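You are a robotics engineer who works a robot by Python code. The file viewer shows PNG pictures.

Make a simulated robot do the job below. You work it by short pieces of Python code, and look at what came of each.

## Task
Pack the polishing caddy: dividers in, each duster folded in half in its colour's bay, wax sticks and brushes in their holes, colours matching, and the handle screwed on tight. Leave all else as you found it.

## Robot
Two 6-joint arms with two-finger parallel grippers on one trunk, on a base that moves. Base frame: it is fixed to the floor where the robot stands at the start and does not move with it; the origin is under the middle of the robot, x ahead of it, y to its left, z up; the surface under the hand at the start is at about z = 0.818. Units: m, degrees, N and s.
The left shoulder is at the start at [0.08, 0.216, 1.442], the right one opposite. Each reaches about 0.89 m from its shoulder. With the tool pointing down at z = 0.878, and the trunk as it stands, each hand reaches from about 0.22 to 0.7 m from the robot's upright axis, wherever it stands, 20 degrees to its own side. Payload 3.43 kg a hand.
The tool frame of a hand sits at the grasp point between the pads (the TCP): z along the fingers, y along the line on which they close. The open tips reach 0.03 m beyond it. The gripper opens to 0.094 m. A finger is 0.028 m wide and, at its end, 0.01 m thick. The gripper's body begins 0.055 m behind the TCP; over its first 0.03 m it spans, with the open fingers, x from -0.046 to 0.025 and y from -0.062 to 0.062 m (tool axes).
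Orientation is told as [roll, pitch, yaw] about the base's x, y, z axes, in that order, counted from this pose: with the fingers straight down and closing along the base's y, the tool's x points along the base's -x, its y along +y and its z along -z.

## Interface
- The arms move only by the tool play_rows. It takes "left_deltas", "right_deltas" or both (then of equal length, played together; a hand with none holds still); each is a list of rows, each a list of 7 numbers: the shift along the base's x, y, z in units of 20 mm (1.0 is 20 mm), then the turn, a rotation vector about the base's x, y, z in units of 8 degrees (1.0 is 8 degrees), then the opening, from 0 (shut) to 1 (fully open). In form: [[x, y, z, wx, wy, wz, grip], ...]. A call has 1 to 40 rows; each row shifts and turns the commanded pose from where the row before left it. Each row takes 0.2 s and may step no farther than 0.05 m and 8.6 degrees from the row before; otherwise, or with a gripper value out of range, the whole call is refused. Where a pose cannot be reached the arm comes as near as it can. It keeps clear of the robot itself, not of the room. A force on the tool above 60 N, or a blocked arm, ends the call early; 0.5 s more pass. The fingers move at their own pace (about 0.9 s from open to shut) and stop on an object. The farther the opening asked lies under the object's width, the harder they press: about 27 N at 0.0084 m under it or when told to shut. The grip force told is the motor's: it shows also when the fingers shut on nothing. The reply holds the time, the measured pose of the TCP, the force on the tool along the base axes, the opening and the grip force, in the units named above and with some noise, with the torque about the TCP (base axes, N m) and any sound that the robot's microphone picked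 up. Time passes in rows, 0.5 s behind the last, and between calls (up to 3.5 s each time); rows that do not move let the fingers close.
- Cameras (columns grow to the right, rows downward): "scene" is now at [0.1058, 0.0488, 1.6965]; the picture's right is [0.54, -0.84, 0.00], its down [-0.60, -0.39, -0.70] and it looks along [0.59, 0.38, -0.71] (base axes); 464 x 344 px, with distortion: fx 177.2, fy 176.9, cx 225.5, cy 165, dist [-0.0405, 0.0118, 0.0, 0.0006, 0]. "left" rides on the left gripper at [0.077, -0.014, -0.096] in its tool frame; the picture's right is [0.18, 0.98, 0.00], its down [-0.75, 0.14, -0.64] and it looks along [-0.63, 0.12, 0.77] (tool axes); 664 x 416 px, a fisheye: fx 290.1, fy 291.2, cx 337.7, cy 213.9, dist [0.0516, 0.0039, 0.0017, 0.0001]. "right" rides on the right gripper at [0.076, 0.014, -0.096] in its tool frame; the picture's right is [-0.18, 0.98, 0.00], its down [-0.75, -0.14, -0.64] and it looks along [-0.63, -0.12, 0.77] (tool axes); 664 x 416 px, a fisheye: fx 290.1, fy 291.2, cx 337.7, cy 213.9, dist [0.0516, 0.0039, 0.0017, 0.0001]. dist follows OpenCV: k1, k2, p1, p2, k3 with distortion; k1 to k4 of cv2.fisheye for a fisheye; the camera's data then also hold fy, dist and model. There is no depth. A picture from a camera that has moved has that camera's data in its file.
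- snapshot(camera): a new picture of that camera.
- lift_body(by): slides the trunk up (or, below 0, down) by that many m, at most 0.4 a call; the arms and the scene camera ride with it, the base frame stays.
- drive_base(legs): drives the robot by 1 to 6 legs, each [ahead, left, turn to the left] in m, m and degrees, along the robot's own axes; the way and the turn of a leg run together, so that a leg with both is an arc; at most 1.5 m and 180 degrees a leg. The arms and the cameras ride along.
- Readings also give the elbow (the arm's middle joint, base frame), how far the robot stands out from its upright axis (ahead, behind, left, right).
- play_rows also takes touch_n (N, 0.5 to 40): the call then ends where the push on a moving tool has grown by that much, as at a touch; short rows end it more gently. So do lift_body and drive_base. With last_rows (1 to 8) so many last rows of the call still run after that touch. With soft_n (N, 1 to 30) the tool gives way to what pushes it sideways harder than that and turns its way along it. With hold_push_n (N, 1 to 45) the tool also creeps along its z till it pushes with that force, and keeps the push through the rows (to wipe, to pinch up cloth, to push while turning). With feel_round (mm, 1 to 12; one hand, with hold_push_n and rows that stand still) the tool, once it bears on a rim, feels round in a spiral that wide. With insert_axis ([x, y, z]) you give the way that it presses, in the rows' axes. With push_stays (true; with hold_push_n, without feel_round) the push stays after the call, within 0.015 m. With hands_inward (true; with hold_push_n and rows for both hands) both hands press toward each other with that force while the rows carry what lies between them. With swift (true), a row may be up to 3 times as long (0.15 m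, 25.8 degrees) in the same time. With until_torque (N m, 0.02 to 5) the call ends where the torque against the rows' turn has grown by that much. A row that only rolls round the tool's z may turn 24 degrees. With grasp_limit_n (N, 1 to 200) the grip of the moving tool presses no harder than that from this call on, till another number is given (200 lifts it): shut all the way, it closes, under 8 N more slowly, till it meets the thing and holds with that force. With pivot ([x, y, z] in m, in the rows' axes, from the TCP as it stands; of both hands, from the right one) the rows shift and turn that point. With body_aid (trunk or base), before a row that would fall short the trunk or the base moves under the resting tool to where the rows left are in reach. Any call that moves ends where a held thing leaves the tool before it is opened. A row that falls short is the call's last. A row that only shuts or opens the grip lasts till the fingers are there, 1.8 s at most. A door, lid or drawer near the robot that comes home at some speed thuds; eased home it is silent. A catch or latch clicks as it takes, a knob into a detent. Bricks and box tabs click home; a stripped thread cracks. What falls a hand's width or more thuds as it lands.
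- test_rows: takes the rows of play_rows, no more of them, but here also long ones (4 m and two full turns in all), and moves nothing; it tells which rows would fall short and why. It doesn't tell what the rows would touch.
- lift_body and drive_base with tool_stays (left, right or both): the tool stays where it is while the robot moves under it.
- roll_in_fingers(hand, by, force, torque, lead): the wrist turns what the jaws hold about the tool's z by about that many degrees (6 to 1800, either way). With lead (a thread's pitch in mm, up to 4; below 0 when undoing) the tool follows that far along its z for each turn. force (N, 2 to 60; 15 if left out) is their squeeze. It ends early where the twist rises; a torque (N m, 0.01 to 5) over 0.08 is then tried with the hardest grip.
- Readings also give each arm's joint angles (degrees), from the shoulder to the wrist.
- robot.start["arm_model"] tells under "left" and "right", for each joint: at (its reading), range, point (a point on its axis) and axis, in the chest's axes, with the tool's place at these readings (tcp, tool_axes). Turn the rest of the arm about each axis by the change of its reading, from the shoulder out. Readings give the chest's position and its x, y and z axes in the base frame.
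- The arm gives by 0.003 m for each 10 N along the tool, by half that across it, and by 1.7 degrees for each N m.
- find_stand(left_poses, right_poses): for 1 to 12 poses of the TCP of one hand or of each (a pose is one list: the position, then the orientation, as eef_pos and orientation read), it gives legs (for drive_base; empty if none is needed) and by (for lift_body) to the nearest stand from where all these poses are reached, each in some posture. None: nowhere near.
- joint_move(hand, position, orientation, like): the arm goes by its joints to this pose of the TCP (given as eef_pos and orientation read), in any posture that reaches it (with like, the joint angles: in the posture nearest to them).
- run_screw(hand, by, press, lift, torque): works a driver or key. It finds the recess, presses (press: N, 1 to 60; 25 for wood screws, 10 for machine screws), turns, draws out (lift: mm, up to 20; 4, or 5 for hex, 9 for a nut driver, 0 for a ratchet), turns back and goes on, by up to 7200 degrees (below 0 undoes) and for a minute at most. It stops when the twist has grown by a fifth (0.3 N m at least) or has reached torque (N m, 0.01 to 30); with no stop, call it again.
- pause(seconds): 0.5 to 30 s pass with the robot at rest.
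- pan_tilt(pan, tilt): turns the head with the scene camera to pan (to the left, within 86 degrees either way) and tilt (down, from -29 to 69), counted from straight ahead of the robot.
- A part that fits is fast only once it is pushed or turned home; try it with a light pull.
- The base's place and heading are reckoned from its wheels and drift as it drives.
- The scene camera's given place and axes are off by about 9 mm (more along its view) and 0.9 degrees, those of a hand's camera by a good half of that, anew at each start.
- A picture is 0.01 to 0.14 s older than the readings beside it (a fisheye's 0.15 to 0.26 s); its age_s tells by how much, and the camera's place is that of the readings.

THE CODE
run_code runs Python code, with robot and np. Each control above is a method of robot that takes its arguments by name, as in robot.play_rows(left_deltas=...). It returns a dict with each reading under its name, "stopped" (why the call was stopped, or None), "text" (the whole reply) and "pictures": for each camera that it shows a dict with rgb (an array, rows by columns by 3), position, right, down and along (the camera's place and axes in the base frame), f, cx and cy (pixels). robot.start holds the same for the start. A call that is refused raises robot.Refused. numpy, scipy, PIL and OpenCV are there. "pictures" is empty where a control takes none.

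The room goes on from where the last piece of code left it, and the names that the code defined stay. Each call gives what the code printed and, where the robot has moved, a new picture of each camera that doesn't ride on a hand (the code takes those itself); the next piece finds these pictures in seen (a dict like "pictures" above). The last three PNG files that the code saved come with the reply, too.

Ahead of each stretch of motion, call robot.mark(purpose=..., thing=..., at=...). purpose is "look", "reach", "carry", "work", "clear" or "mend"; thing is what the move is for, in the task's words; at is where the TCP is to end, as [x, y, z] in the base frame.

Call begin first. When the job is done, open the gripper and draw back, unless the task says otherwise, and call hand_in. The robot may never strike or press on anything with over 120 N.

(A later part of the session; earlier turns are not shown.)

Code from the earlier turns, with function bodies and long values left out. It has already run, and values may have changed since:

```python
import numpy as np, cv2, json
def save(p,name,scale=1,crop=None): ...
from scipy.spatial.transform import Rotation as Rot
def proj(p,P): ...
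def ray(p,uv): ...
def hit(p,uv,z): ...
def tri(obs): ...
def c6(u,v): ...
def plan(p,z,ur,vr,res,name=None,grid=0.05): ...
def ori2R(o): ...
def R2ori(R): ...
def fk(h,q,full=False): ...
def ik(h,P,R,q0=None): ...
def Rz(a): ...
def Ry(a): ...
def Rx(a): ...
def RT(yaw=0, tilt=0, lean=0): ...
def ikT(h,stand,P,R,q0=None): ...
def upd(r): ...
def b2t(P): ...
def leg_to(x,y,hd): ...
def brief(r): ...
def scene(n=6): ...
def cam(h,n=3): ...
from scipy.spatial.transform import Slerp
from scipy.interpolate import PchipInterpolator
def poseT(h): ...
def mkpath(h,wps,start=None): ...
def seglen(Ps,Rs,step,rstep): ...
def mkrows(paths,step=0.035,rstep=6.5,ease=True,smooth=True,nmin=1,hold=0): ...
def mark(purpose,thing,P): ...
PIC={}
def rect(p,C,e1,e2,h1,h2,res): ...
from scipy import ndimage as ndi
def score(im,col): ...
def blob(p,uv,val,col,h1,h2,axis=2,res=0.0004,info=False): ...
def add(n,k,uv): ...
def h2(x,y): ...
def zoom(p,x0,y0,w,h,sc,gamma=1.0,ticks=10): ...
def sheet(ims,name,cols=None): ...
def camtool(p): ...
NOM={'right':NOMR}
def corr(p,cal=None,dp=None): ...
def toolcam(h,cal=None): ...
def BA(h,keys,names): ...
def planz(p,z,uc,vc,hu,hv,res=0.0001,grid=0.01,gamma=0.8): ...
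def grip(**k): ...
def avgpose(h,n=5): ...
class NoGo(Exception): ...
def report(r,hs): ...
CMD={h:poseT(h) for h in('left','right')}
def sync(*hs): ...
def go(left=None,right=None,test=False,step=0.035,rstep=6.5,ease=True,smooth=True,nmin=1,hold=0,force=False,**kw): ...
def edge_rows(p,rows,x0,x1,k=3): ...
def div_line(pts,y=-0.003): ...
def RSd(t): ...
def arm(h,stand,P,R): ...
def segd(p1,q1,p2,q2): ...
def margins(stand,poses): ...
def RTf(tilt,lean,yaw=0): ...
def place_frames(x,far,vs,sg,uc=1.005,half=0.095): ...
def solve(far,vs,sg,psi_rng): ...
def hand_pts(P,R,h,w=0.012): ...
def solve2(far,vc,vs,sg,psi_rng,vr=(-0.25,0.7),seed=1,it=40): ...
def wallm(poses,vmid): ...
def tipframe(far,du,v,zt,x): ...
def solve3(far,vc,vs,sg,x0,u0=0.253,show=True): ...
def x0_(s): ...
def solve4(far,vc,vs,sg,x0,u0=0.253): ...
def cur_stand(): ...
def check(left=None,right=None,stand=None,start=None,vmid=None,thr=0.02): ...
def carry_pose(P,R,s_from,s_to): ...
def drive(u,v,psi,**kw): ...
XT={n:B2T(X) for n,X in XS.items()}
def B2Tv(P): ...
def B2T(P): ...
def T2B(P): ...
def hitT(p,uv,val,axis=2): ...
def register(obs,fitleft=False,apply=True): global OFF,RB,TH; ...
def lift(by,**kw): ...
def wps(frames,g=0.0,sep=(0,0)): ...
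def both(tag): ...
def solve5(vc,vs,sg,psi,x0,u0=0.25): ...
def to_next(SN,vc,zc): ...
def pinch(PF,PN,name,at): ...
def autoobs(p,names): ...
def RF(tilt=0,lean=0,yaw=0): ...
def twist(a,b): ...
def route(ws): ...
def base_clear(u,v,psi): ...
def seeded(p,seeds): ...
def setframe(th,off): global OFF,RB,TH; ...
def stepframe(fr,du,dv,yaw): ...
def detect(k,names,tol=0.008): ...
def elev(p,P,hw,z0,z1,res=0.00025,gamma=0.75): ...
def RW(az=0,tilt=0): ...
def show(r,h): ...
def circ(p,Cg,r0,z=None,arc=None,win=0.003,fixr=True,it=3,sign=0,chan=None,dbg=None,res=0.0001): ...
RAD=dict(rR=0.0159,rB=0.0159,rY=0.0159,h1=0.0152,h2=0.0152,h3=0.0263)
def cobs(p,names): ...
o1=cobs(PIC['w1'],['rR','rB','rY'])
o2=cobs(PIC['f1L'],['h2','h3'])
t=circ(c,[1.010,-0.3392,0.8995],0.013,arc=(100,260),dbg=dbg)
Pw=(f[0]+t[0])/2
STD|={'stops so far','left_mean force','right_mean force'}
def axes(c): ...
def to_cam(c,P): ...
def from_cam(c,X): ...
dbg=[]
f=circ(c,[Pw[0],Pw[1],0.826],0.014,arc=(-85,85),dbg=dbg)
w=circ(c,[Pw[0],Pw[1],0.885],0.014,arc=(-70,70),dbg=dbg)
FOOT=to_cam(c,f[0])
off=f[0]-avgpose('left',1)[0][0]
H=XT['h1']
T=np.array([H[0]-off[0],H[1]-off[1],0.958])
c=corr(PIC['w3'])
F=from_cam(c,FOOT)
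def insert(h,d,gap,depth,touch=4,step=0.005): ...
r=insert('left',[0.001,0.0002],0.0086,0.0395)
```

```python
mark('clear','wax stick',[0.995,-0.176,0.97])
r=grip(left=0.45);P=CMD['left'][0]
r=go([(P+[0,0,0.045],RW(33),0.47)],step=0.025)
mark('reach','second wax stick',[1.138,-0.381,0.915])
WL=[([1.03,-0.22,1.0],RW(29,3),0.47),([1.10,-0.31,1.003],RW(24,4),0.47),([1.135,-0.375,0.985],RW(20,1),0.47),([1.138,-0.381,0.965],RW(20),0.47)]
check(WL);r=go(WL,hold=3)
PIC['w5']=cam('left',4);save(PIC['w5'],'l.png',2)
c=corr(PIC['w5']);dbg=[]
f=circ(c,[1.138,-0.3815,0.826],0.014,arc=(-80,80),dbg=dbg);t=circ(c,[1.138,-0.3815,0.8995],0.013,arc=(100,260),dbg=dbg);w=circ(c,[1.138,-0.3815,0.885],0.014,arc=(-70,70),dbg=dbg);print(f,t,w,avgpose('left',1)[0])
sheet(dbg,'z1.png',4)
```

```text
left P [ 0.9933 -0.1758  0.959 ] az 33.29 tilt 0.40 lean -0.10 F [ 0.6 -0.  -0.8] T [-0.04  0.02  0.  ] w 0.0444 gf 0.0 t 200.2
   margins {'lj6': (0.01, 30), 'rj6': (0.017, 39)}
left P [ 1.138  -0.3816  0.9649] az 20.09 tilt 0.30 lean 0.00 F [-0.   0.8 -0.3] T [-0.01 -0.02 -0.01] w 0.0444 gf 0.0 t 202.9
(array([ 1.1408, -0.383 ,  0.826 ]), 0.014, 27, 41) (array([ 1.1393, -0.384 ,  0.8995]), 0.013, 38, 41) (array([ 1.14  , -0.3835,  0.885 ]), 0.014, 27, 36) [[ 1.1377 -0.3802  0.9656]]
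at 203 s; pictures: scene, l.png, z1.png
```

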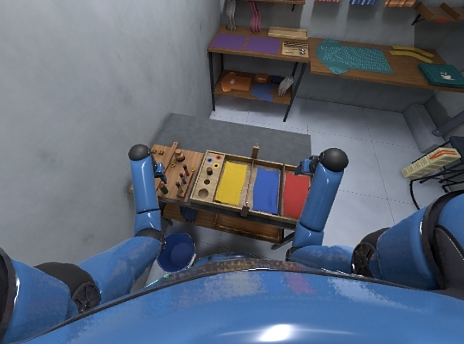

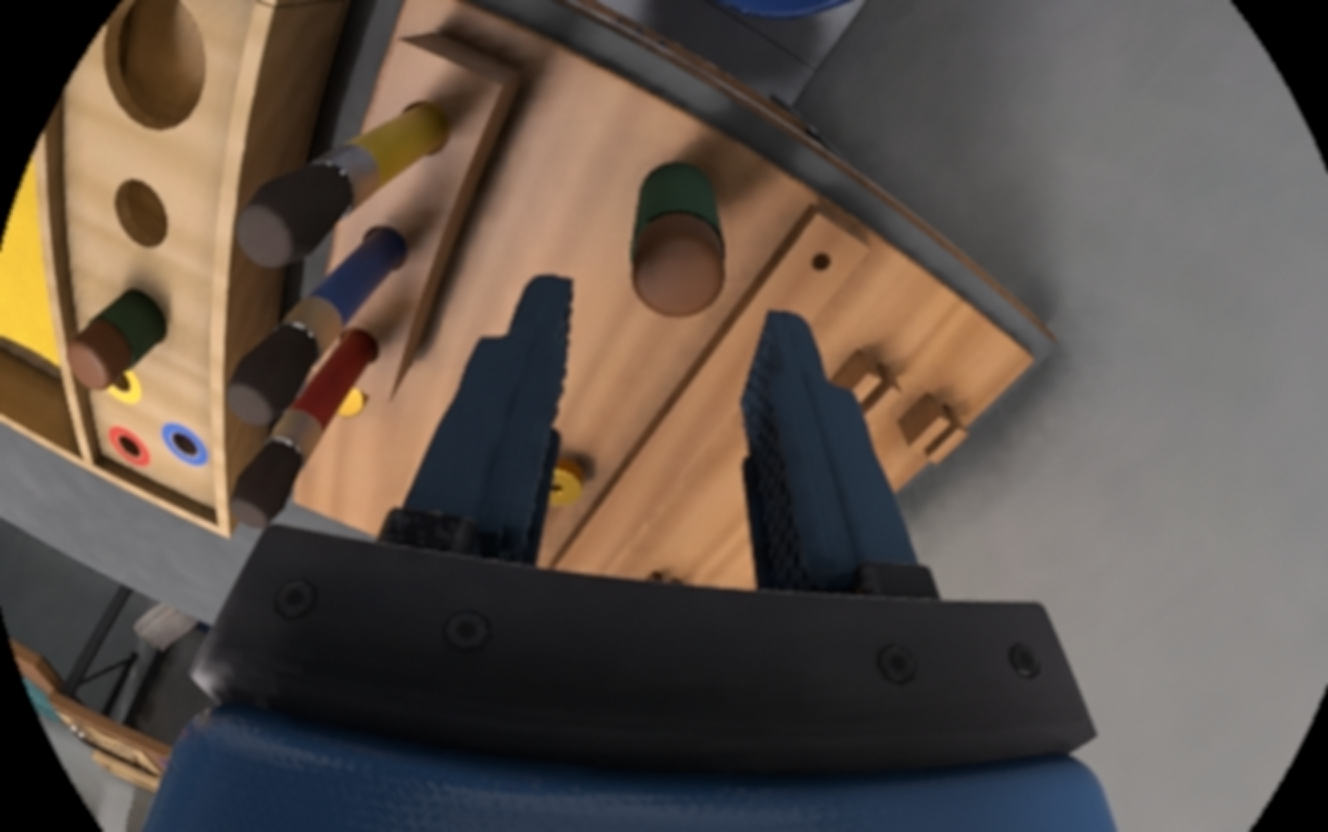

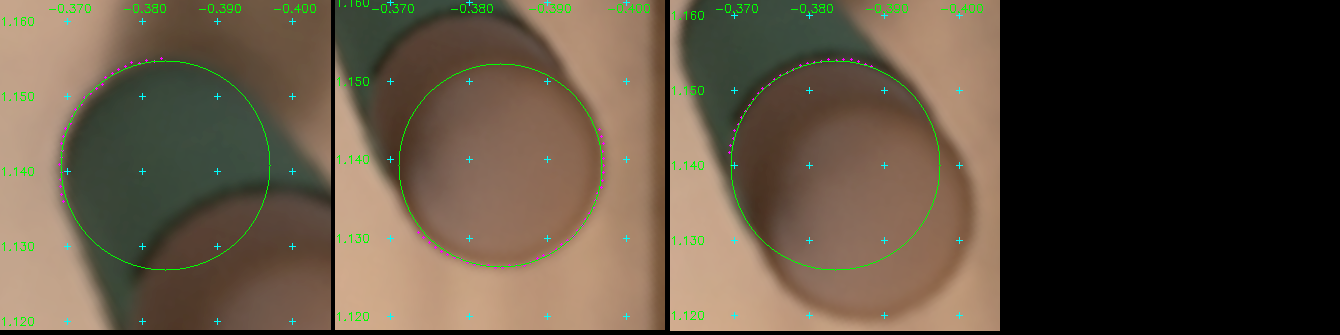

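```python
def tcp_of(p):
    h=p['hand'];Rt=axes(p).T@NOM[h][1];return B2T(p['position']-Rt@NOM[h][0])
def rel(p,P): return CMD[p['hand']][0]+np.array(P)-tcp_of(p)
T=rel(PIC['w5'],[1.1402,-0.3834,0.915])
r=go([(T+[0,0,0.03],RW(20),0.45),(T,RW(20),0.45)],step=0.02)
r=grip(left=0.0);show(r,'left')
PIC['w6']=cam('left',4);c=corr(PIC['w6']);dbg=[];P0=tcp_of(PIC['w6'])
f=circ(c,[P0[0],P0[1],0.826],0.014,arc=(-85,85),dbg=dbg);print(f)
FOOT=to_cam(c,f[0]);off=f[0]-P0;print('foot-tcp',off)
mark('carry','second wax stick',[1.05,-0.175,0.915])
H=XT['h2'];T2=np.array([H[0]-off[0]+0.0005,H[1]-off[1],0.958])
WL=[(T+[-0.002,0,0.05],RW(20,1)),([1.12,-0.36,1.04],RW(20,9)),([1.09,-0.29,1.062],RW(20,12)),([1.06,-0.21,1.04],RW(20,8)),(T2+[0,0,0.03],RW(20,1)),(T2,RW(20))]
check(WL);r=go(WL,step=0.032,hold=3)
PIC['w7']=cam('left',4);save(PIC['w7'],'l.png',2)
c=corr(PIC['w7']);F=from_cam(c,FOOT);print('foot',F,circ(c,F,0.014,arc=(-85,85),win=0.002,dbg=dbg))
for n,kw in(('h2',dict(arc=(-90,90))),('h3',{}),('rY',{}),('rR',{})): print(n,circ(c,XT[n],RAD[n],dbg=dbg,**kw)[0]-XT[n])
sheet(dbg,'z1.png',4)
```

```text
left P [ 1.1392 -0.383   0.9142] az 20.09 tilt 0.10 lean -0.00 F [ 0.2 -0.4 -0.4] T [-0.02  0.01  0.  ] w 0.0423 gf 0.0 t 204.2
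left P [ 1.1389 -0.383   0.9145] az 20.09 tilt 0.10 lean -0.00 F [-0.3  0.1  1.5] T [-0.02  0.04  0.  ] w 0.0288 gf 13.3 t 205.4
(array([ 1.1398, -0.3838,  0.826 ]), 0.014, 28, 43)
foot-tcp [ 0.0008 -0.0001 -0.089 ]
   margins {'lj6': (0.001, 24), 'rj6': (0.017, 39)}
left P [ 1.0493 -0.1753  0.9571] az 20.19 tilt 0.20 lean 0.10 F [-0.   0.4 -0.3] T [-0.02 -0.01  0.  ] w 0.0288 gf 12.8 t 208.9
foot [ 1.0491 -0.1742  0.8676] (array([ 1.0491, -0.1742,  0.8676]), 0.014, 25, 43)
h2 [ 0.0014 -0.0002  0.    ]
h3 [0.0003 0.0022 0.    ]
rY [0.0002 0.0002 0.    ]
rR [ 0.0008 -0.0003  0.    ]
at 209 s; pictures: scene, l.png, z1.png
```

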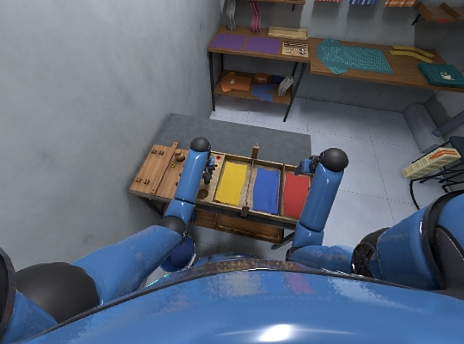

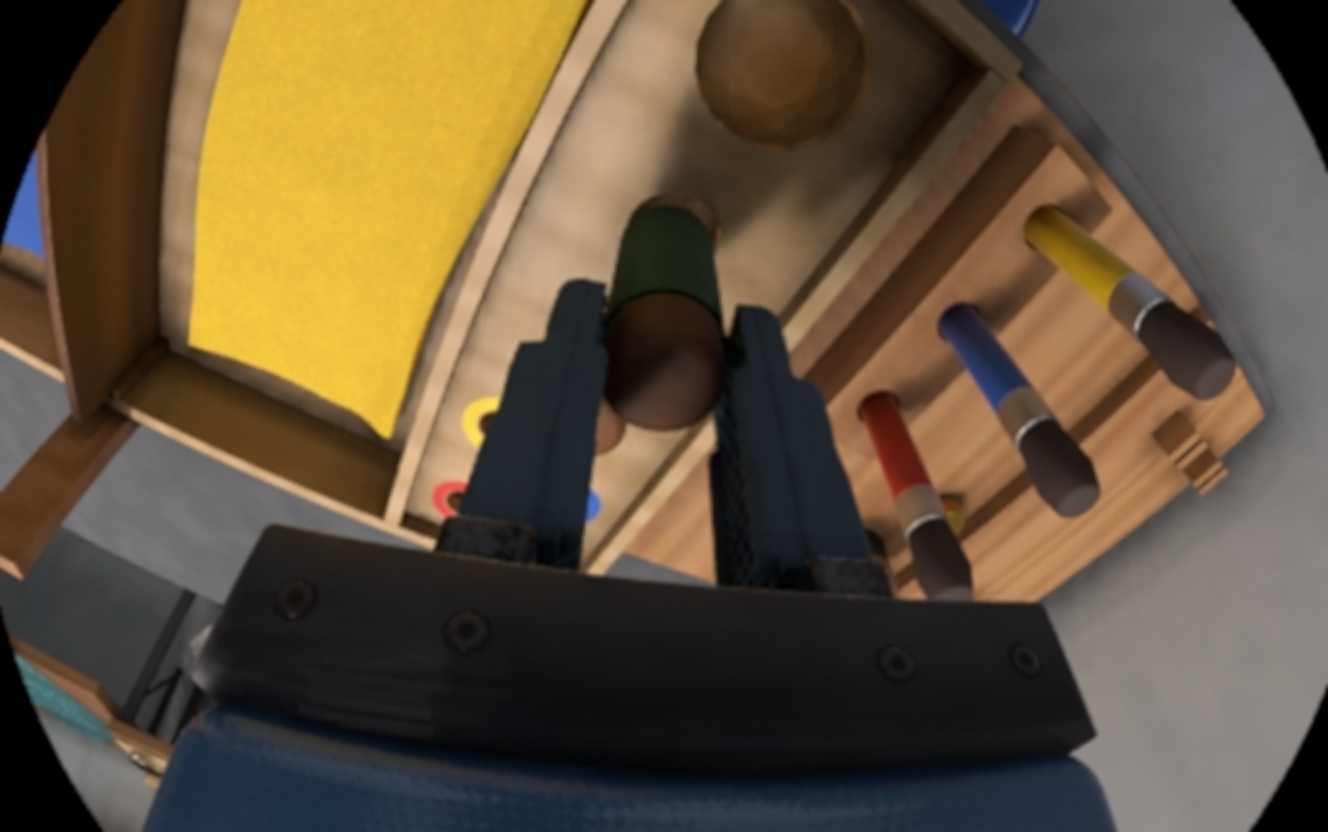

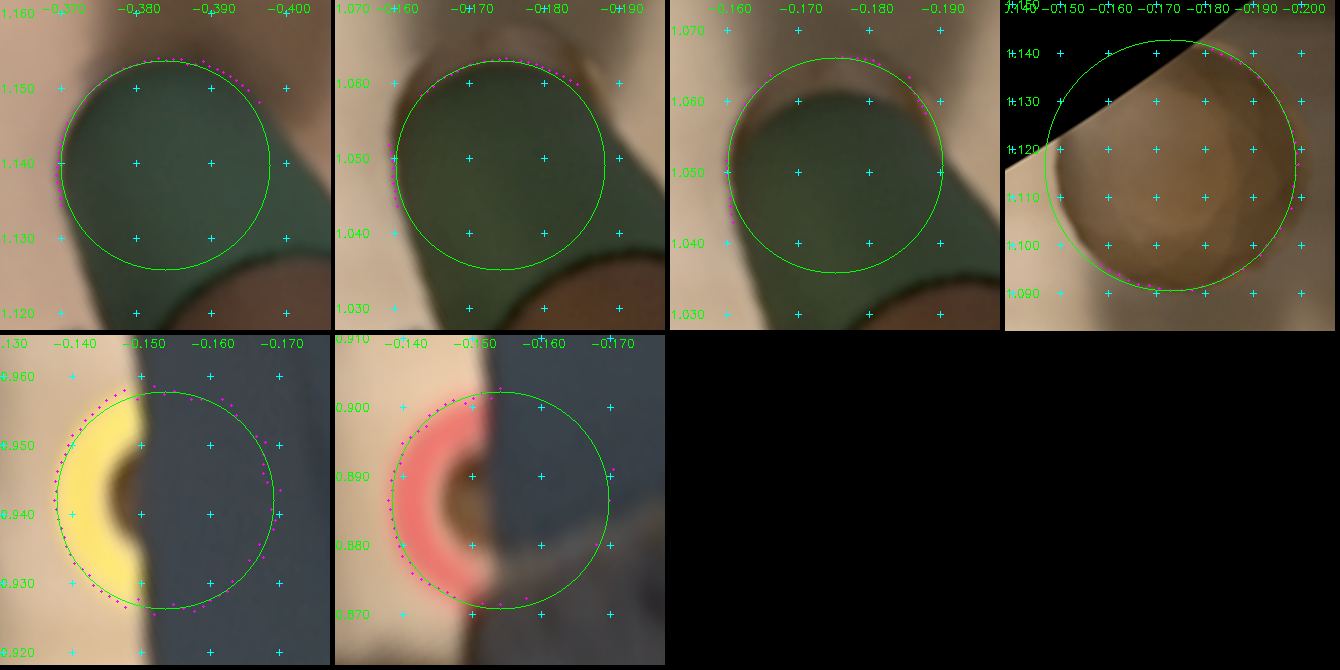

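```python
r=insert('left',[0.0014,-0.001],0.0052,0.039)
PIC['w8']=cam('left',3);save(PIC['w8'],'l.png',2)
```

```text
left P [ 1.0503 -0.1758  0.913 ] az 20.19 tilt 0.20 lean 0.10 F [ 0.4 -0.4  1.1] T [ 0.05 -0.01 -0.01] w 0.0288 gf 12.9 t 211.3
went down 0.0441 of gap 0.0052 + depth 0.0390
at 211 s; pictures: scene, l.png
```

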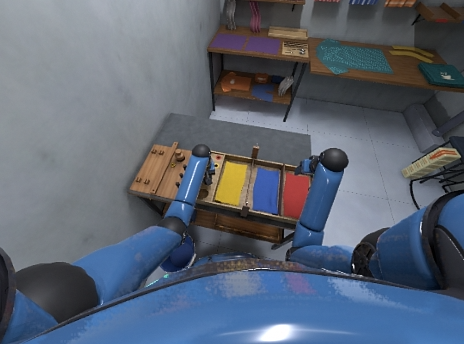

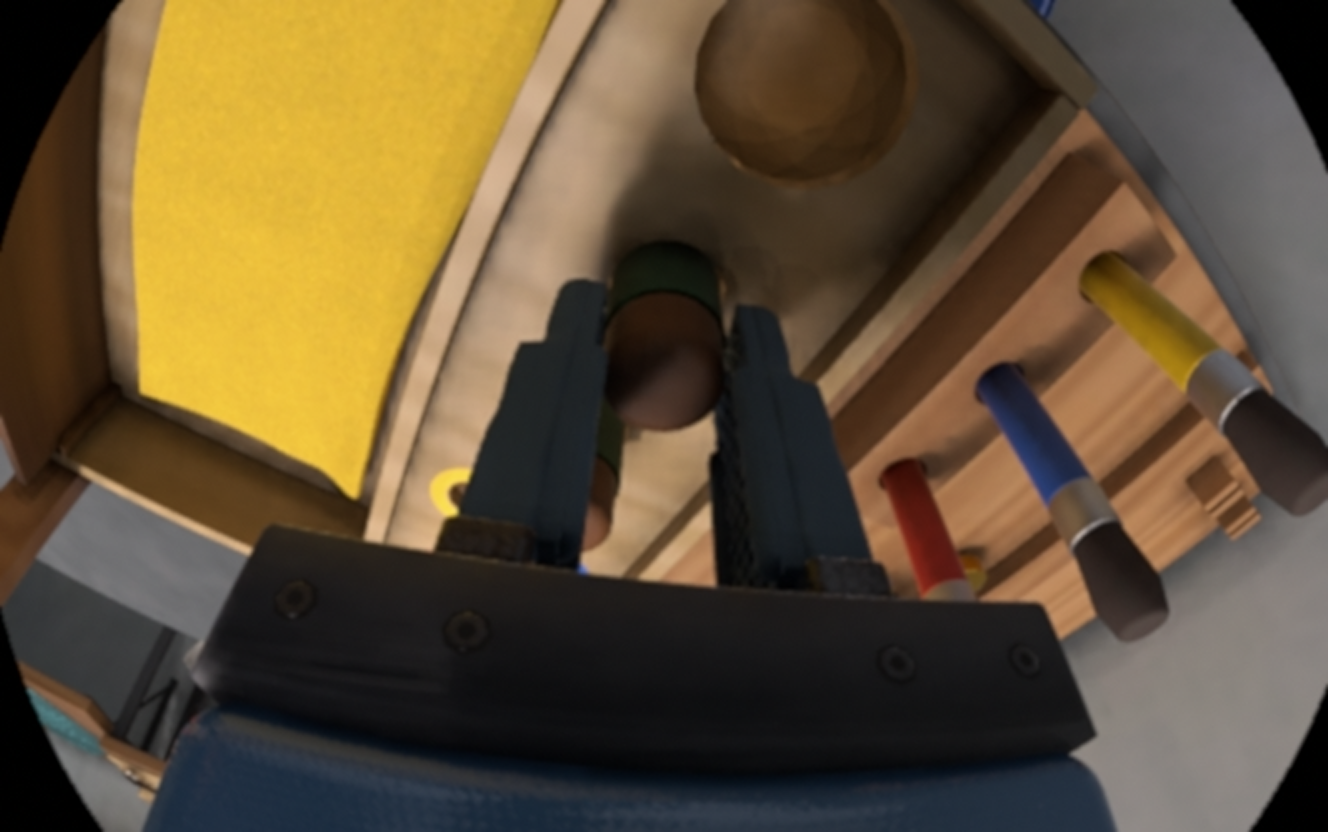

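```python
def bearing(c,P,r0,z0,z1,chan=None):
    P=np.array([P[0],P[1],0.]);o=B2T(c['position'])*[1,1,0];d=P-o;d/=np.linalg.norm(d);e=np.array([d[1],-d[0],0])
    zs=np.linspace(z0,z1,15);ss=np.arange(-r0-0.005,r0+0.005,0.0001)
    X=P+ss[None,:,None]*e+zs[:,None,None]*np.array([0,0,1.])
    uv=proj(c,T2B(X.reshape(-1,3))).reshape(len(zs),len(ss),2).astype(np.float32)
    f=c['rgb'].astype(np.float32);prof=cv2.remap(f,uv[...,0],uv[...,1],cv2.INTER_CUBIC).mean(0)
    g=np.linalg.norm(ndi.gaussian_filter1d(prof,3,axis=0,order=1),axis=1)
    a=ss[np.argmax(g*(ss<-r0+0.004))];b=ss[np.argmax(g*(ss>r0-0.004))]
    return P+e*(a+b)/2,e,b-a
def axis_fit(keys,P,r0,z0,z1):
    for it in range(2):
        B=[bearing(corr(PIC[k]),P,r0,z0,z1) for k in keys];B=[b for b in B if abs(b[2]-2*r0)<0.0025]
        A=np.array([b[1][:2] for b in B]);y=np.array([b[1][:2]@b[0][:2] for b in B]);P=np.linalg.lstsq(A,y,rcond=None)[0]
    return P,((A@P-y)*1000).round(1),[round(b[2],4) for b in B]
BR={}
for n,P,keys in(('Y',[1.132,-0.2895],['w3','w4','w5','w7','w8','f1L']),('B',[1.081,-0.2895],['w3','w4','w5','w7','w8','f1L']),('R',[1.031,-0.2895],['w3','w4','w5','w7','w8'])):
    BR[n]=axis_fit(keys,P,0.0075,0.872,0.9);print(n,BR[n]);BR[n]=BR[n][0]
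def hboxes(h,w):
    s=1 if h=='left' else -1;B=[]
    for sy in(-1,1):
        B+=[([0,sy*(w/2+0.005),0.021],[0.014,0.005,0.009]),([0,sy*(w/2+0.007),-0.0215],[0.018,0.009,0.0335]),([0,sy*(w/2+0.009),-0.056],[0.022,0.008,0.009])]
    B+=[([-0.0105,0,-0.07],[0.0355,0.048,0.015]),([-0.005,0,-0.14],[0.045,0.045,0.055]),([0.08,-s*0.014,-0.098],[0.02,0.02,0.022])]
    return [(np.array(a),np.array(b)) for a,b in B]
def cylpts(u,v,r,z0,z1):
    a=np.radians(np.arange(0,360,30));return np.array([[u+r*np.cos(t),v+r*np.sin(t),z] for z in np.r_[np.arange(z0,z1,0.005),z1] for t in a])
def linepts(a,b): return np.linspace(a,b,int(np.linalg.norm(np.subtract(a,b))/0.004)+2)
FIX={'rim':np.r_[linepts([0.857,-0.23,0.872],[0.857,0.38,0.872]),linepts([0.861,-0.23,0.872],[0.861,0.38,0.872]),linepts([1.154,-0.23,0.872],[1.154,0.38,0.872]),linepts([0.857,-0.129,0.872],[1.16,-0.129,0.872]),linepts([0.857,-0.223,0.872],[1.16,-0.223,0.872])],
 'divB':linepts([0.862,0.044,0.896],[1.152,0.044,0.896]),'posts':np.r_[cylpts(0.847,0.044,0.016,0.87,0.966),cylpts(1.168,0.045,0.016,0.87,0.966),cylpts(0.847,0.044,0.003,0.96,0.993),cylpts(1.168,0.045,0.003,0.96,0.993)],
 'w1':cylpts(0.994,-0.175,0.014,0.86,0.901),'w2':cylpts(1.05,-0.175,0.014,0.86,0.901)}
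def brushpts(P): return np.r_[cylpts(P[0],P[1],0.0075,0.86,0.93),cylpts(P[0],P[1],0.009,0.935,0.955)]
def hclear(h,P,R,w,obs):
    out={}
    for n,X in obs.items():
        L=(X-P)@R;m=1
        for c_,e in hboxes(h,w):
            q=np.abs(L-c_)-e;m=min(m,np.min(np.linalg.norm(np.maximum(q,0),axis=1)+np.minimum(q.max(1),0)))
        out[n]=round(float(m),4)
    return out
def bpose(P,az,tilt=30,z=0.91,xo=-0.004):
    R=RW(az,tilt);hx=R[:,0]*[1,1,0];hx/=np.linalg.norm(hx);return np.array([P[0],P[1],z])-xo*hx/np.cos(np.radians(tilt)),R
obs=dict(FIX,big=cylpts(0.9186,-0.379,0.025,0.83,0.9),**{n:brushpts(BR[n]) for n in 'YBR'})
for n,azp,azs in(('Y',10,(0,-20,20)),('B',10,(-25,-35,-45)),('R',10,(55,70,85))):
    del obs[n];P,R=bpose(BR[n],azp);a=arm('left',cur_stand(),P,R);print(n,'pick',{k:v for k,v in hclear('left',P,R,0.034,obs).items() if v<0.02},round(a['D'],3),round(a['j6']))
    for az in azs:
        P,R=bpose(XT['r'+n],az);a=arm('left',cur_stand(),P,R);print('   place',az,{k:v for k,v in hclear('left',P,R,0.029,obs).items() if v<0.02},round(a['D'],3),round(a['j6']))
    obs[n]=brushpts(XT['r'+n])
```

```text
Y (array([ 1.1305, -0.2889]), array([-0.7,  0. ,  0.3, -0.1,  1.1, -0.5]), [np.float64(0.014), np.float64(0.0152), np.float64(0.0156), np.float64(0.0145), np.float64(0.0148), np.float64(0.0141)])
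B (array([ 1.081, -0.289]), array([-0.5,  0.4,  0.5, -0.5,  1.1, -0.7]), [np.float64(0.0148), np.float64(0.015), np.float64(0.015), np.float64(0.015), np.float64(0.0151), np.float64(0.0146)])
R (array([ 1.0317, -0.2886]), array([-0.7,  0.3, -0.2, -0.6,  1. ]), [np.float64(0.0149), np.float64(0.0151), np.float64(0.0175), np.float64(0.0149), np.float64(0.0148)])
Y pick {} 0.48 66
   place 0 {'rim': 0.0051, 'w1': 0.0155} 0.606 59
   place -20 {'rim': 0.0056} 0.611 61
   place 20 {'rim': 0.0054, 'w1': 0.0076} 0.614 62
B pick {'R': 0.0198} 0.512 66
   place -25 {'rim': 0.0056, 'R': 0.0178, 'Y': 0.0108} 0.64 59
   place -35 {'rim': 0.0067, 'R': -0.0028, 'Y': 0.0125} 0.649 61
   place -45 {'rim': 0.0086, 'R': -0.0061, 'Y': 0.0131} 0.661 63
R pick {} 0.546 64
   place 55 {'rim': 0.0076, 'Y': -0.0023, 'B': 0.0108} 0.699 57
   place 70 {'rim': 0.0057, 'Y': 0.0047, 'B': 0.011} 0.722 65
   place 85 {'rim': 0.005, 'Y': 0.0125, 'B': 0.0129} 0.746 74
at 211 s; pictures: none, as the robot has not moved
```

```python
def pathclear(h,W,obs,thr=0.015,held=None):
    Ps,Rs,Gs=mkpath(h,W,CMD[h]);L=seglen(Ps,Rs,0.035,6.5);s=np.r_[0,np.cumsum(L)];ts=np.linspace(0,s[-1],45)
    P=PchipInterpolator(s,Ps)(ts);R=Slerp(s,Rot.from_matrix(np.array(Rs)))(ts).as_matrix();G=np.interp(ts,s,Gs);w={}
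    for i in range(len(ts)):
        d=hclear(h,P[i],R[i],max(G[i]*0.094,held[1] if held else 0.004),obs)
        if held:
            ft=P[i]+R[i]@held[0]
            for n,X in obs.items(): d['held-'+n]=round(float(np.min(np.hypot(np.maximum(np.hypot(*(X[:,:2]-ft[:2]).T)-held[2],0),np.maximum(ft[2]-X[:,2],0)))),4)
        for k,v in d.items():
            if k not in w or v<w[k][0]: w[k]=(v,i)
    print('   clear',{k:v for k,v in w.items() if v[0]<thr})
OB=dict(FIX,big=cylpts(0.9186,-0.379,0.025,0.83,0.9),rack=np.r_[linepts([1.005,-0.275,0.858],[1.157,-0.275,0.858]),linepts([1.005,-0.303,0.858],[1.157,-0.303,0.858])],**{n:brushpts(BR[n]) for n in 'YBR'})
mark('clear','second wax stick',[1.05,-0.176,0.96])
r=grip(left=0.45);P=CMD['left'][0]
r=go([(P+[0,0,0.04],RW(20),0.45)],step=0.025)
Pg,Rg=bpose(BR['Y'],5,30,0.913);mark('reach','yellow brush',Pg)
WL=[([1.12,-0.22,0.99],RW(12,17),0.4),(Pg-0.085*Rg[:,2],Rg,0.36),(Pg-0.04*Rg[:,2],Rg,0.34),(Pg,Rg,0.34)]
check(WL);pathclear('left',WL,OB)
```

```text
left P [ 1.0502 -0.1766  0.9527] az 20.09 tilt -0.20 lean 0.10 F [ 0.2 -0.4  1. ] T [-0.01  0.04  0.03] w 0.0428 gf 0.2 t 212.9
   margins {'rj6': (0.017, 39)}
   clear {'Y': (0.005, 39)}
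at 213 s; pictures: scene
```

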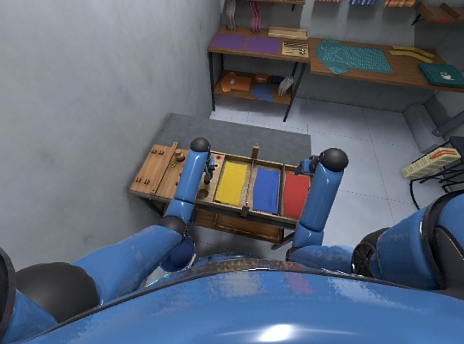

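```python
r=go(WL,step=0.03,hold=2)
PIC['y1']=cam('left',4);save(PIC['y1'],'l.png',2)
c=corr(PIC['y1']);P0=tcp_of(PIC['y1']);b=bearing(c,BR['Y'],0.0075,0.864,0.88);print(b,P0,(b[0]-P0)@CMD['left'][1][:,1])
```

```text
left P [ 1.1349 -0.2884  0.9138] az 4.99 tilt 29.90 lean 0.00 F [-0.2 -1.1  0. ] T [0.02 0.   0.01] w 0.0321 gf 0.1 t 215.4
(array([ 1.1304, -0.2882,  0.    ]), array([-0.1893,  0.9819,  0.    ]), np.float64(0.015099999999999909)) [ 1.1356 -0.2875  0.9145] 0.00022722209283536699
at 215 s; pictures: scene, l.png
```

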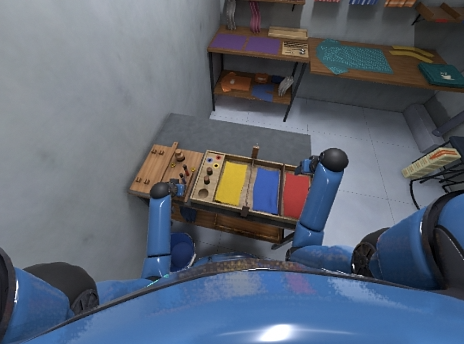

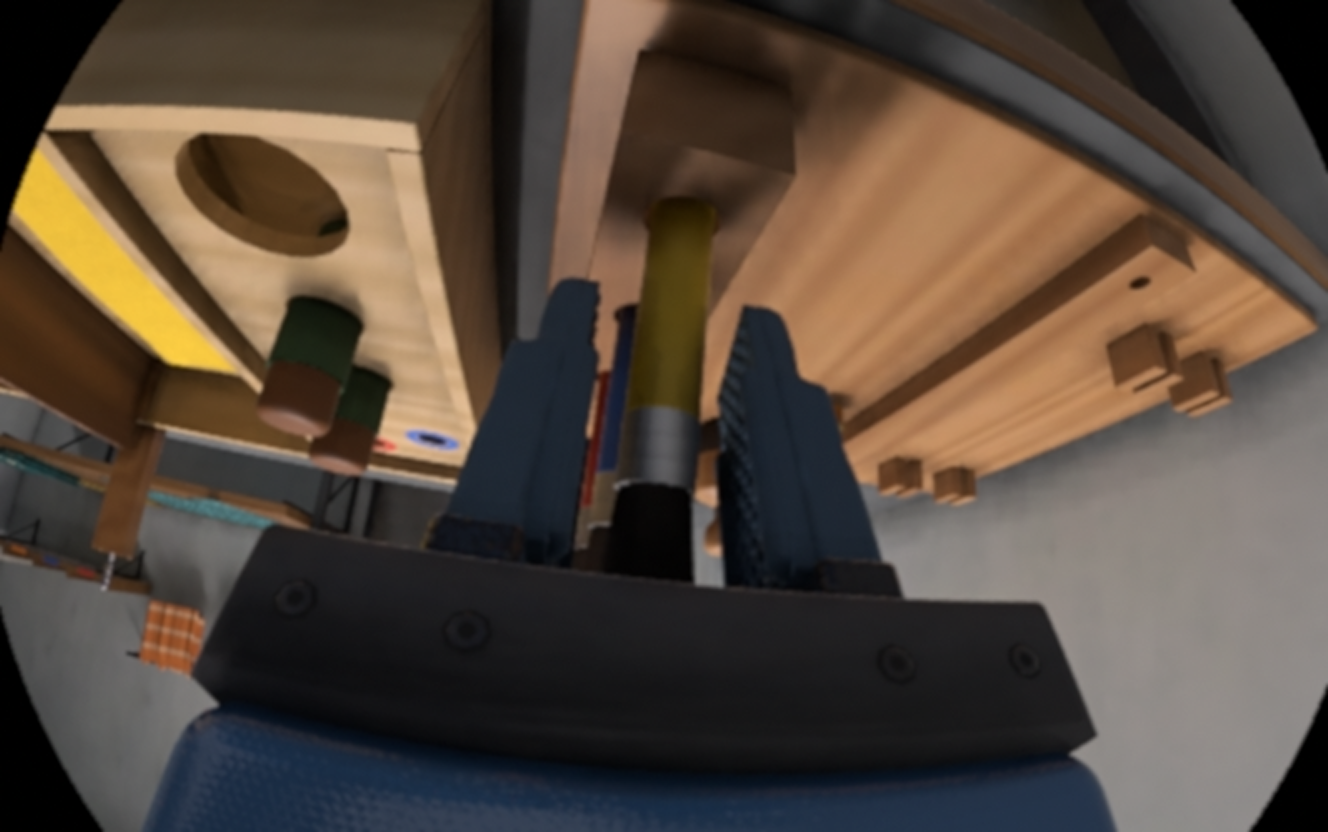

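```python
r=grip(left=0.0,grasp_limit_n=25);show(r,'left')
PIC['y2']=cam('left',4);c=corr(PIC['y2'])
FOOT=to_cam(c,[BR['Y'][0],BR['Y'][1]+0.0007,0.826])
P=CMD['left'][0];Ph,Rh=bpose(XT['rY'],0,30,0.9555)
mark('carry','yellow brush',Ph-[0,0,0.042])
del OB['Y']
WL=[(P+[0,0,0.025],Rg),(P+[0,0,0.05],Rg),(P+[-0.005,0.03,0.085],Rg),([1.05,-0.19,1.008],Rh),([0.975,-0.157,1.005],Rh),(Ph+[0,0,0.028],Rh),(Ph,Rh)]
check(WL);pathclear('left',WL[1:],OB,held=(Rg.T@(np.array([*BR['Y'],0.826])-Pg),0.019,0.0075))
r=go(WL,step=0.028,hold=3)
PIC['y3']=cam('left',4);save(PIC['y3'],'l.png',2)
c=corr(PIC['y3']);F=from_cam(c,FOOT);dbg=[];print('foot',F,circ(c,F,0.0075,arc=(-85,85),win=0.003,dbg=dbg),bearing(c,F,0.0075,F[2]+0.01,F[2]+0.03))
for n,kw in(('rY',dict(arc=(-120,120))),('rB',{}),('rR',{})): print(n,circ(c,XT[n],RAD[n],dbg=dbg,**kw)[0]-XT[n])
sheet(dbg,'z1.png',4)
```

```text
left P [ 1.1354 -0.2884  0.9142] az 4.99 tilt 29.90 lean 0.00 F [0.4 0.5 0.5] T [-0.01  0.   -0.01] w 0.0194 gf 27.1 t 216.2
   margins {'rj6': (0.017, 39)}
   clear {'held-rack': (0.0064, 0)}
left P [ 0.9467 -0.1532  0.9549] az 0.14 tilt 29.80 lean -0.10 F [ 0.1 -0.3 -0.3] T [ 0.01 -0.    0.01] w 0.0194 gf 26.8 t 219.7
foot [ 0.9413 -0.1533  0.8671] (array([ 0.9467, -0.1517,  0.8671]), 0.0075, 9, 43) (array([ 0.9414, -0.154 ,  0.    ]), array([-0.1012,  0.9949,  0.    ]), np.float64(0.015399999999999907))
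rY [0.0012 0.0004 0.    ]
rB [0.0014 0.0003 0.    ]
rR [0.0014 0.0004 0.    ]
at 220 s; pictures: scene, l.png, z1.png
```

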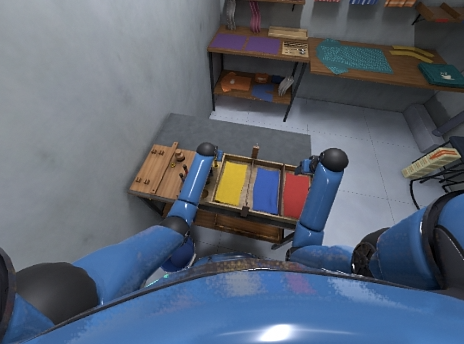

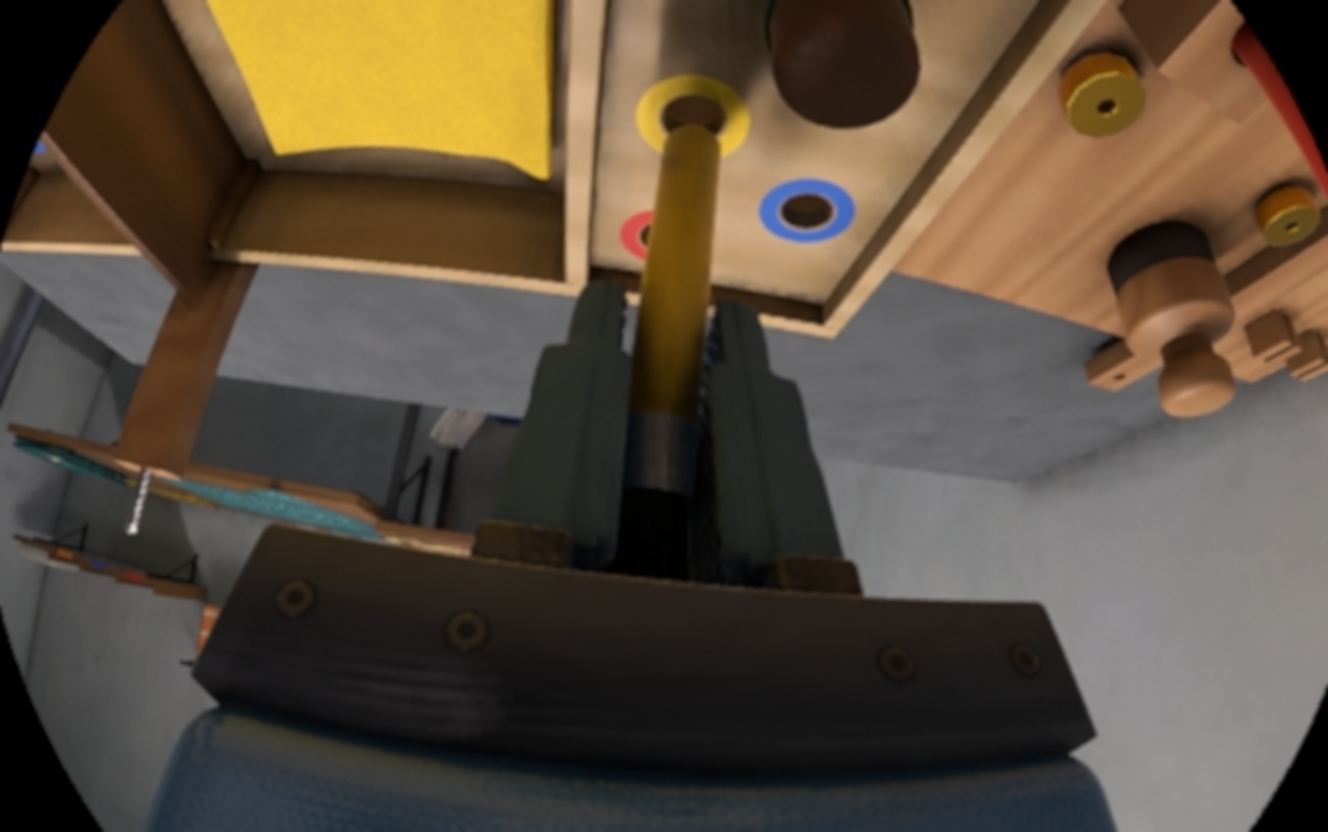

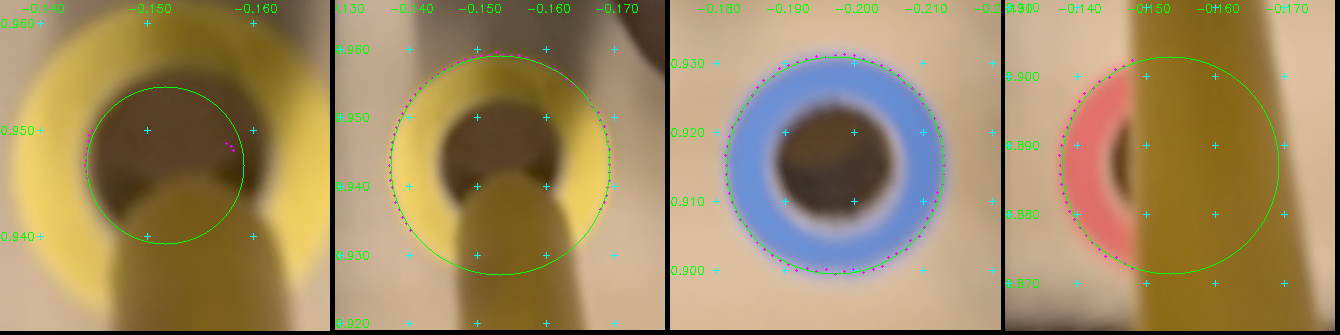

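```python
r=insert('left',[0.0016,0.0007],0.0045,0.040,touch=3,step=0.004)
PIC['y4']=cam('left',3);save(PIC['y4'],'l.png',2)
```

```text
left P [ 0.9479 -0.1532  0.9133] az 0.14 tilt 29.80 lean -0.10 F [-0.8 -0.3  0.8] T [-0.03  0.01  0.01] w 0.0194 gf 27.5 t 222.9
   ! stopped in row 12 (left hand) : the force on the tool changed by as much as was asked; the commanded pose now lies on the row's line, as far along as the tool got
went down 0.0416 of gap 0.0045 + depth 0.0400
at 223 s; pictures: scene, l.png
```

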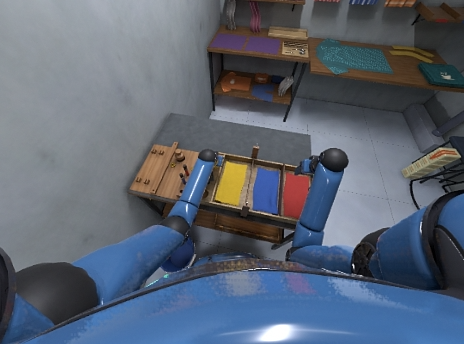

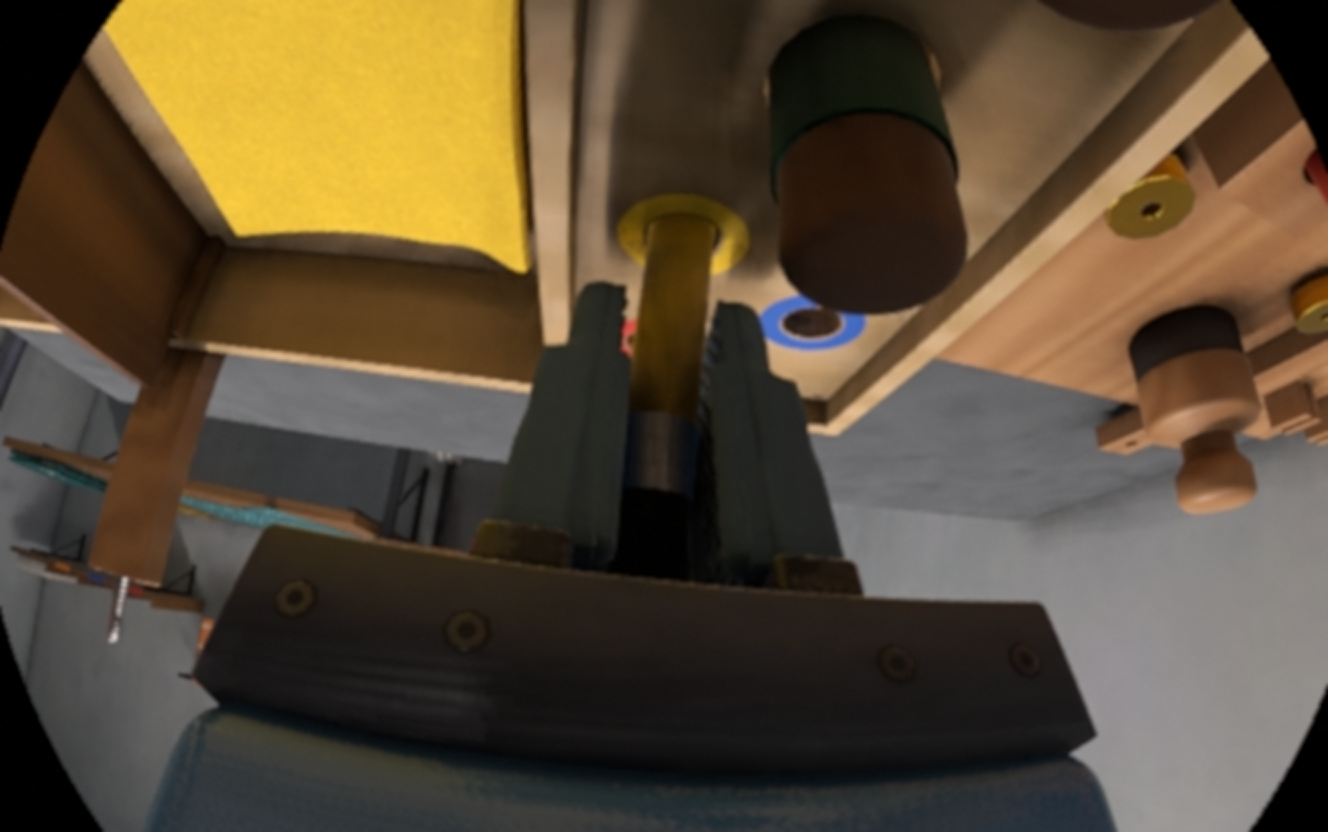

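```python
OB['Y']=brushpts(XT['rY'])
def release_brush(name):
    P,R=CMD['left'];mark('clear',name,P-0.07*R[:,2]);r=grip(left=0.32)
    return P,R
P,R=release_brush('yellow brush')
r=go([(P-0.06*R[:,2],R,0.34)],step=0.03)
Pg,Rg=bpose(BR['B'],5,30,0.913);mark('reach','blue brush',Pg)
WL=[([1.04,-0.19,0.995],Rg,0.34),(Pg-0.085*Rg[:,2],Rg,0.34),(Pg-0.04*Rg[:,2],Rg,0.34),(Pg,Rg,0.34)]
check(WL);pathclear('left',WL,OB)
r=go(WL,step=0.032,hold=2)
def centring(P_):
    p=cam('left',4);c=corr(p);P0=tcp_of(p);b=bearing(c,P_,0.0075,0.864,0.88);e=(b[0]-P0)@CMD['left'][1][:,1];print('off centre',round(e,4),'width',round(b[2],4));save(p,'l.png',2);return p,e
PIC['bb1'],e=centring(BR['B'])
```

```text
left P [ 0.9796 -0.1525  0.9655] az 0.14 tilt 29.80 lean -0.10 F [0.1 0.1 0. ] T [-0.    0.02  0.02] w 0.0375 gf 0.1 t 225.1
   margins {'rj6': (0.017, 39)}
   clear {'B': (0.005, 39), 'Y': (0.0091, 0)}
left P [ 1.0853 -0.2878  0.9132] az 4.44 tilt 30.30 lean -0.10 F [-0.2  0.8  0.2] T [-0.   -0.01  0.  ] w 0.0325 gf 0.1 t 227.9
off centre 0.0021 width 0.0152
at 228 s; pictures: scene, l.png
```

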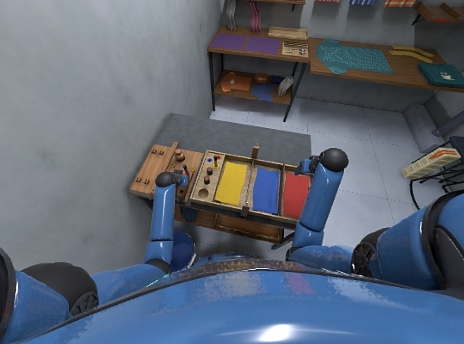

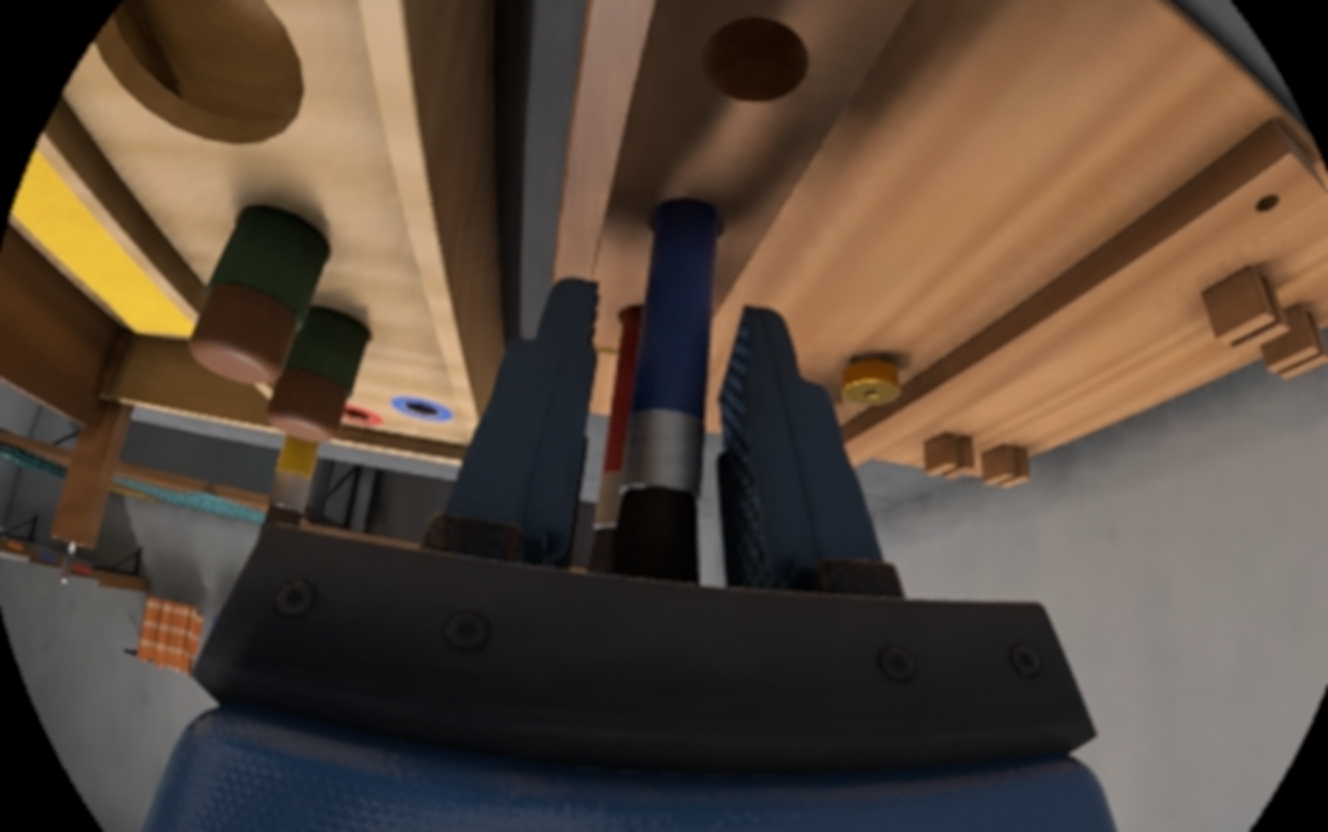

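```python
P,R=CMD['left']
r=go([(P+0.0012*R[:,1],R,0.28)]);r=grip(left=0.0);show(r,'left')
def brush_foot(Pxy):
    p=cam('left',4);c=corr(p);b=bearing(c,Pxy,0.0075,0.864,0.88);return to_cam(c,[b[0][0],b[0][1],0.826])
FOOT=brush_foot(BR['B']);print(FOOT)
P=CMD['left'][0];Ph,Rh=bpose(XT['rB']+[0.001,0,0],-23,30,0.9555)
mark('carry','blue brush',Ph-[0,0,0.042])
del OB['B']
WL=[(P+[0,0,0.025],Rg),(P+[0,0,0.05],Rg),(P+[-0.005,0.03,0.085],Rg),([1.02,-0.225,1.008],RW(-8,30)),([0.95,-0.21,1.005],Rh),(Ph+[0,0,0.028],Rh),(Ph,Rh)]
HELD=(Rg.T@(np.array([*BR['B'],0.826])-Pg),0.019,0.0075)
check(WL);pathclear('left',WL[1:]+[(Ph-[0,0,0.043],Rh)],OB,held=HELD)
```

```text
left P [ 1.0867 -0.2882  0.9125] az 4.44 tilt 30.30 lean -0.10 F [-0.4  0.4 -0.4] T [ 0.01 -0.04  0.  ] w 0.0262 gf 0.0 t 228.4
left P [ 1.0848 -0.2895  0.9129] az 4.44 tilt 30.30 lean -0.10 F [0.9 0.3 1.4] T [-0.03  0.01 -0.03] w 0.0197 gf 26.8 t 229.0
[ 0.0037 -0.0807  0.1492]
   margins {'rj6': (0.017, 39)}
   clear {'rim': (0.0102, 44), 'Y': (0.0123, 44), 'held-rack': (0.0063, 1)}
at 229 s; pictures: scene
```

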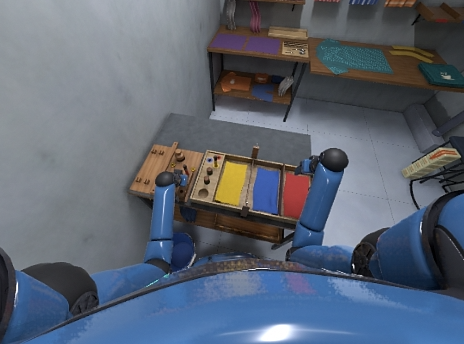

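```python
r=go(WL,step=0.028,hold=3)
PIC['bb3']=cam('left',4);save(PIC['bb3'],'l.png',2)
def brush_rows(p):
    c=corr(p);F=from_cam(c,FOOT);b=bearing(c,F,0.0075,F[2]+0.01,F[2]+0.03);A=b[0].copy()
    d=B2T(c['position'])-A;d[2]=0;d/=np.linalg.norm(d)
    zs=np.arange(F[2]-0.004,F[2]+0.1,0.0002);X=A+0.0075*d+zs[:,None]*np.array([0,0,1.])
    prof=np.mean([cv2.remap(p['rgb'].astype(np.float32),*[proj(c,T2B(X+s*b[1]))[:,k].astype(np.float32)[None] for k in(0,1)],cv2.INTER_CUBIC)[0] for s in(-0.001,0,0.001)],0)
    g=np.linalg.norm(ndi.gaussian_filter1d(prof,3,axis=0,order=1),axis=1);rel_=zs-F[2]
    i1=np.argmax(g*(rel_<0.012));i2=np.argmax(g*(rel_>0.074)*(rel_<0.09))
    o=B2T(c['position']);hd=np.linalg.norm((o-A-0.0075*d)[:2]);sl=[(o[2]-zs[i])/hd for i in(i1,i2)]
    return dict(F=np.array([A[0],A[1],F[2]]),e=(rel_[i1],rel_[i2]),sl=sl,d=d)
Fb=FOOT;FOOT=to_cam(corr(PIC['y2']),[BR['Y'][0],BR['Y'][1]+0.0007,0.826]);REF=brush_rows(PIC['y3']);FOOT=Fb;print(REF)
def brush_axis(p):
    m=brush_rows(p);A=np.array([[m['sl'][0],1],[m['sl'][1],1]])   # a shift s away from the camera and dz up raise the seen height
    s,dz=np.linalg.solve(A,np.array(m['e'])-np.array(REF['e']));print(m,'s,dz',round(s,4),round(dz,4));return m['F']-s*m['d']+[0,0,dz]
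F=brush_axis(PIC['bb3']);print(F)
c=corr(PIC['bb3']);dbg=[]
for n,kw in(('rB',dict(arc=(-120,120))),('rR',{})): print(n,circ(c,XT[n],RAD[n],dbg=dbg,**kw)[0],XT[n])
sheet(dbg,'z1.png',4)
```

```text
left P [ 0.9181 -0.1995  0.9552] az -22.86 tilt 29.60 lean 0.30 F [-0.1 -0.6 -0.1] T [-0.01  0.01 -0.01] w 0.0197 gf 26.8 t 232.1
{'F': array([ 0.9414, -0.154 ,  0.8671]), 'e': (np.float64(0.003999999999999115), np.float64(0.08699999999998997)), 'sl': [np.float64(1.176915805131142), np.float64(0.3956828656502518)], 'd': array([0.9942, 0.1073, 0.    ])}
{'F': array([ 0.914 , -0.1982,  0.868 ]), 'e': (np.float64(0.0033999999999991815), np.float64(0.08619999999999006)), 'sl': [np.float64(1.189119376442858), np.float64(0.39624841562953067)], 'd': array([ 0.9568, -0.2908,  0.    ])} s,dz 0.0003 -0.0009
[ 0.9138 -0.1981  0.8671]
rB [ 0.9159 -0.1967  0.863 ] [ 0.9138 -0.1975  0.863 ]
rR [ 0.888  -0.1529  0.8628] [ 0.8857 -0.1538  0.8628]
at 232 s; pictures: scene, l.png, z1.png
```

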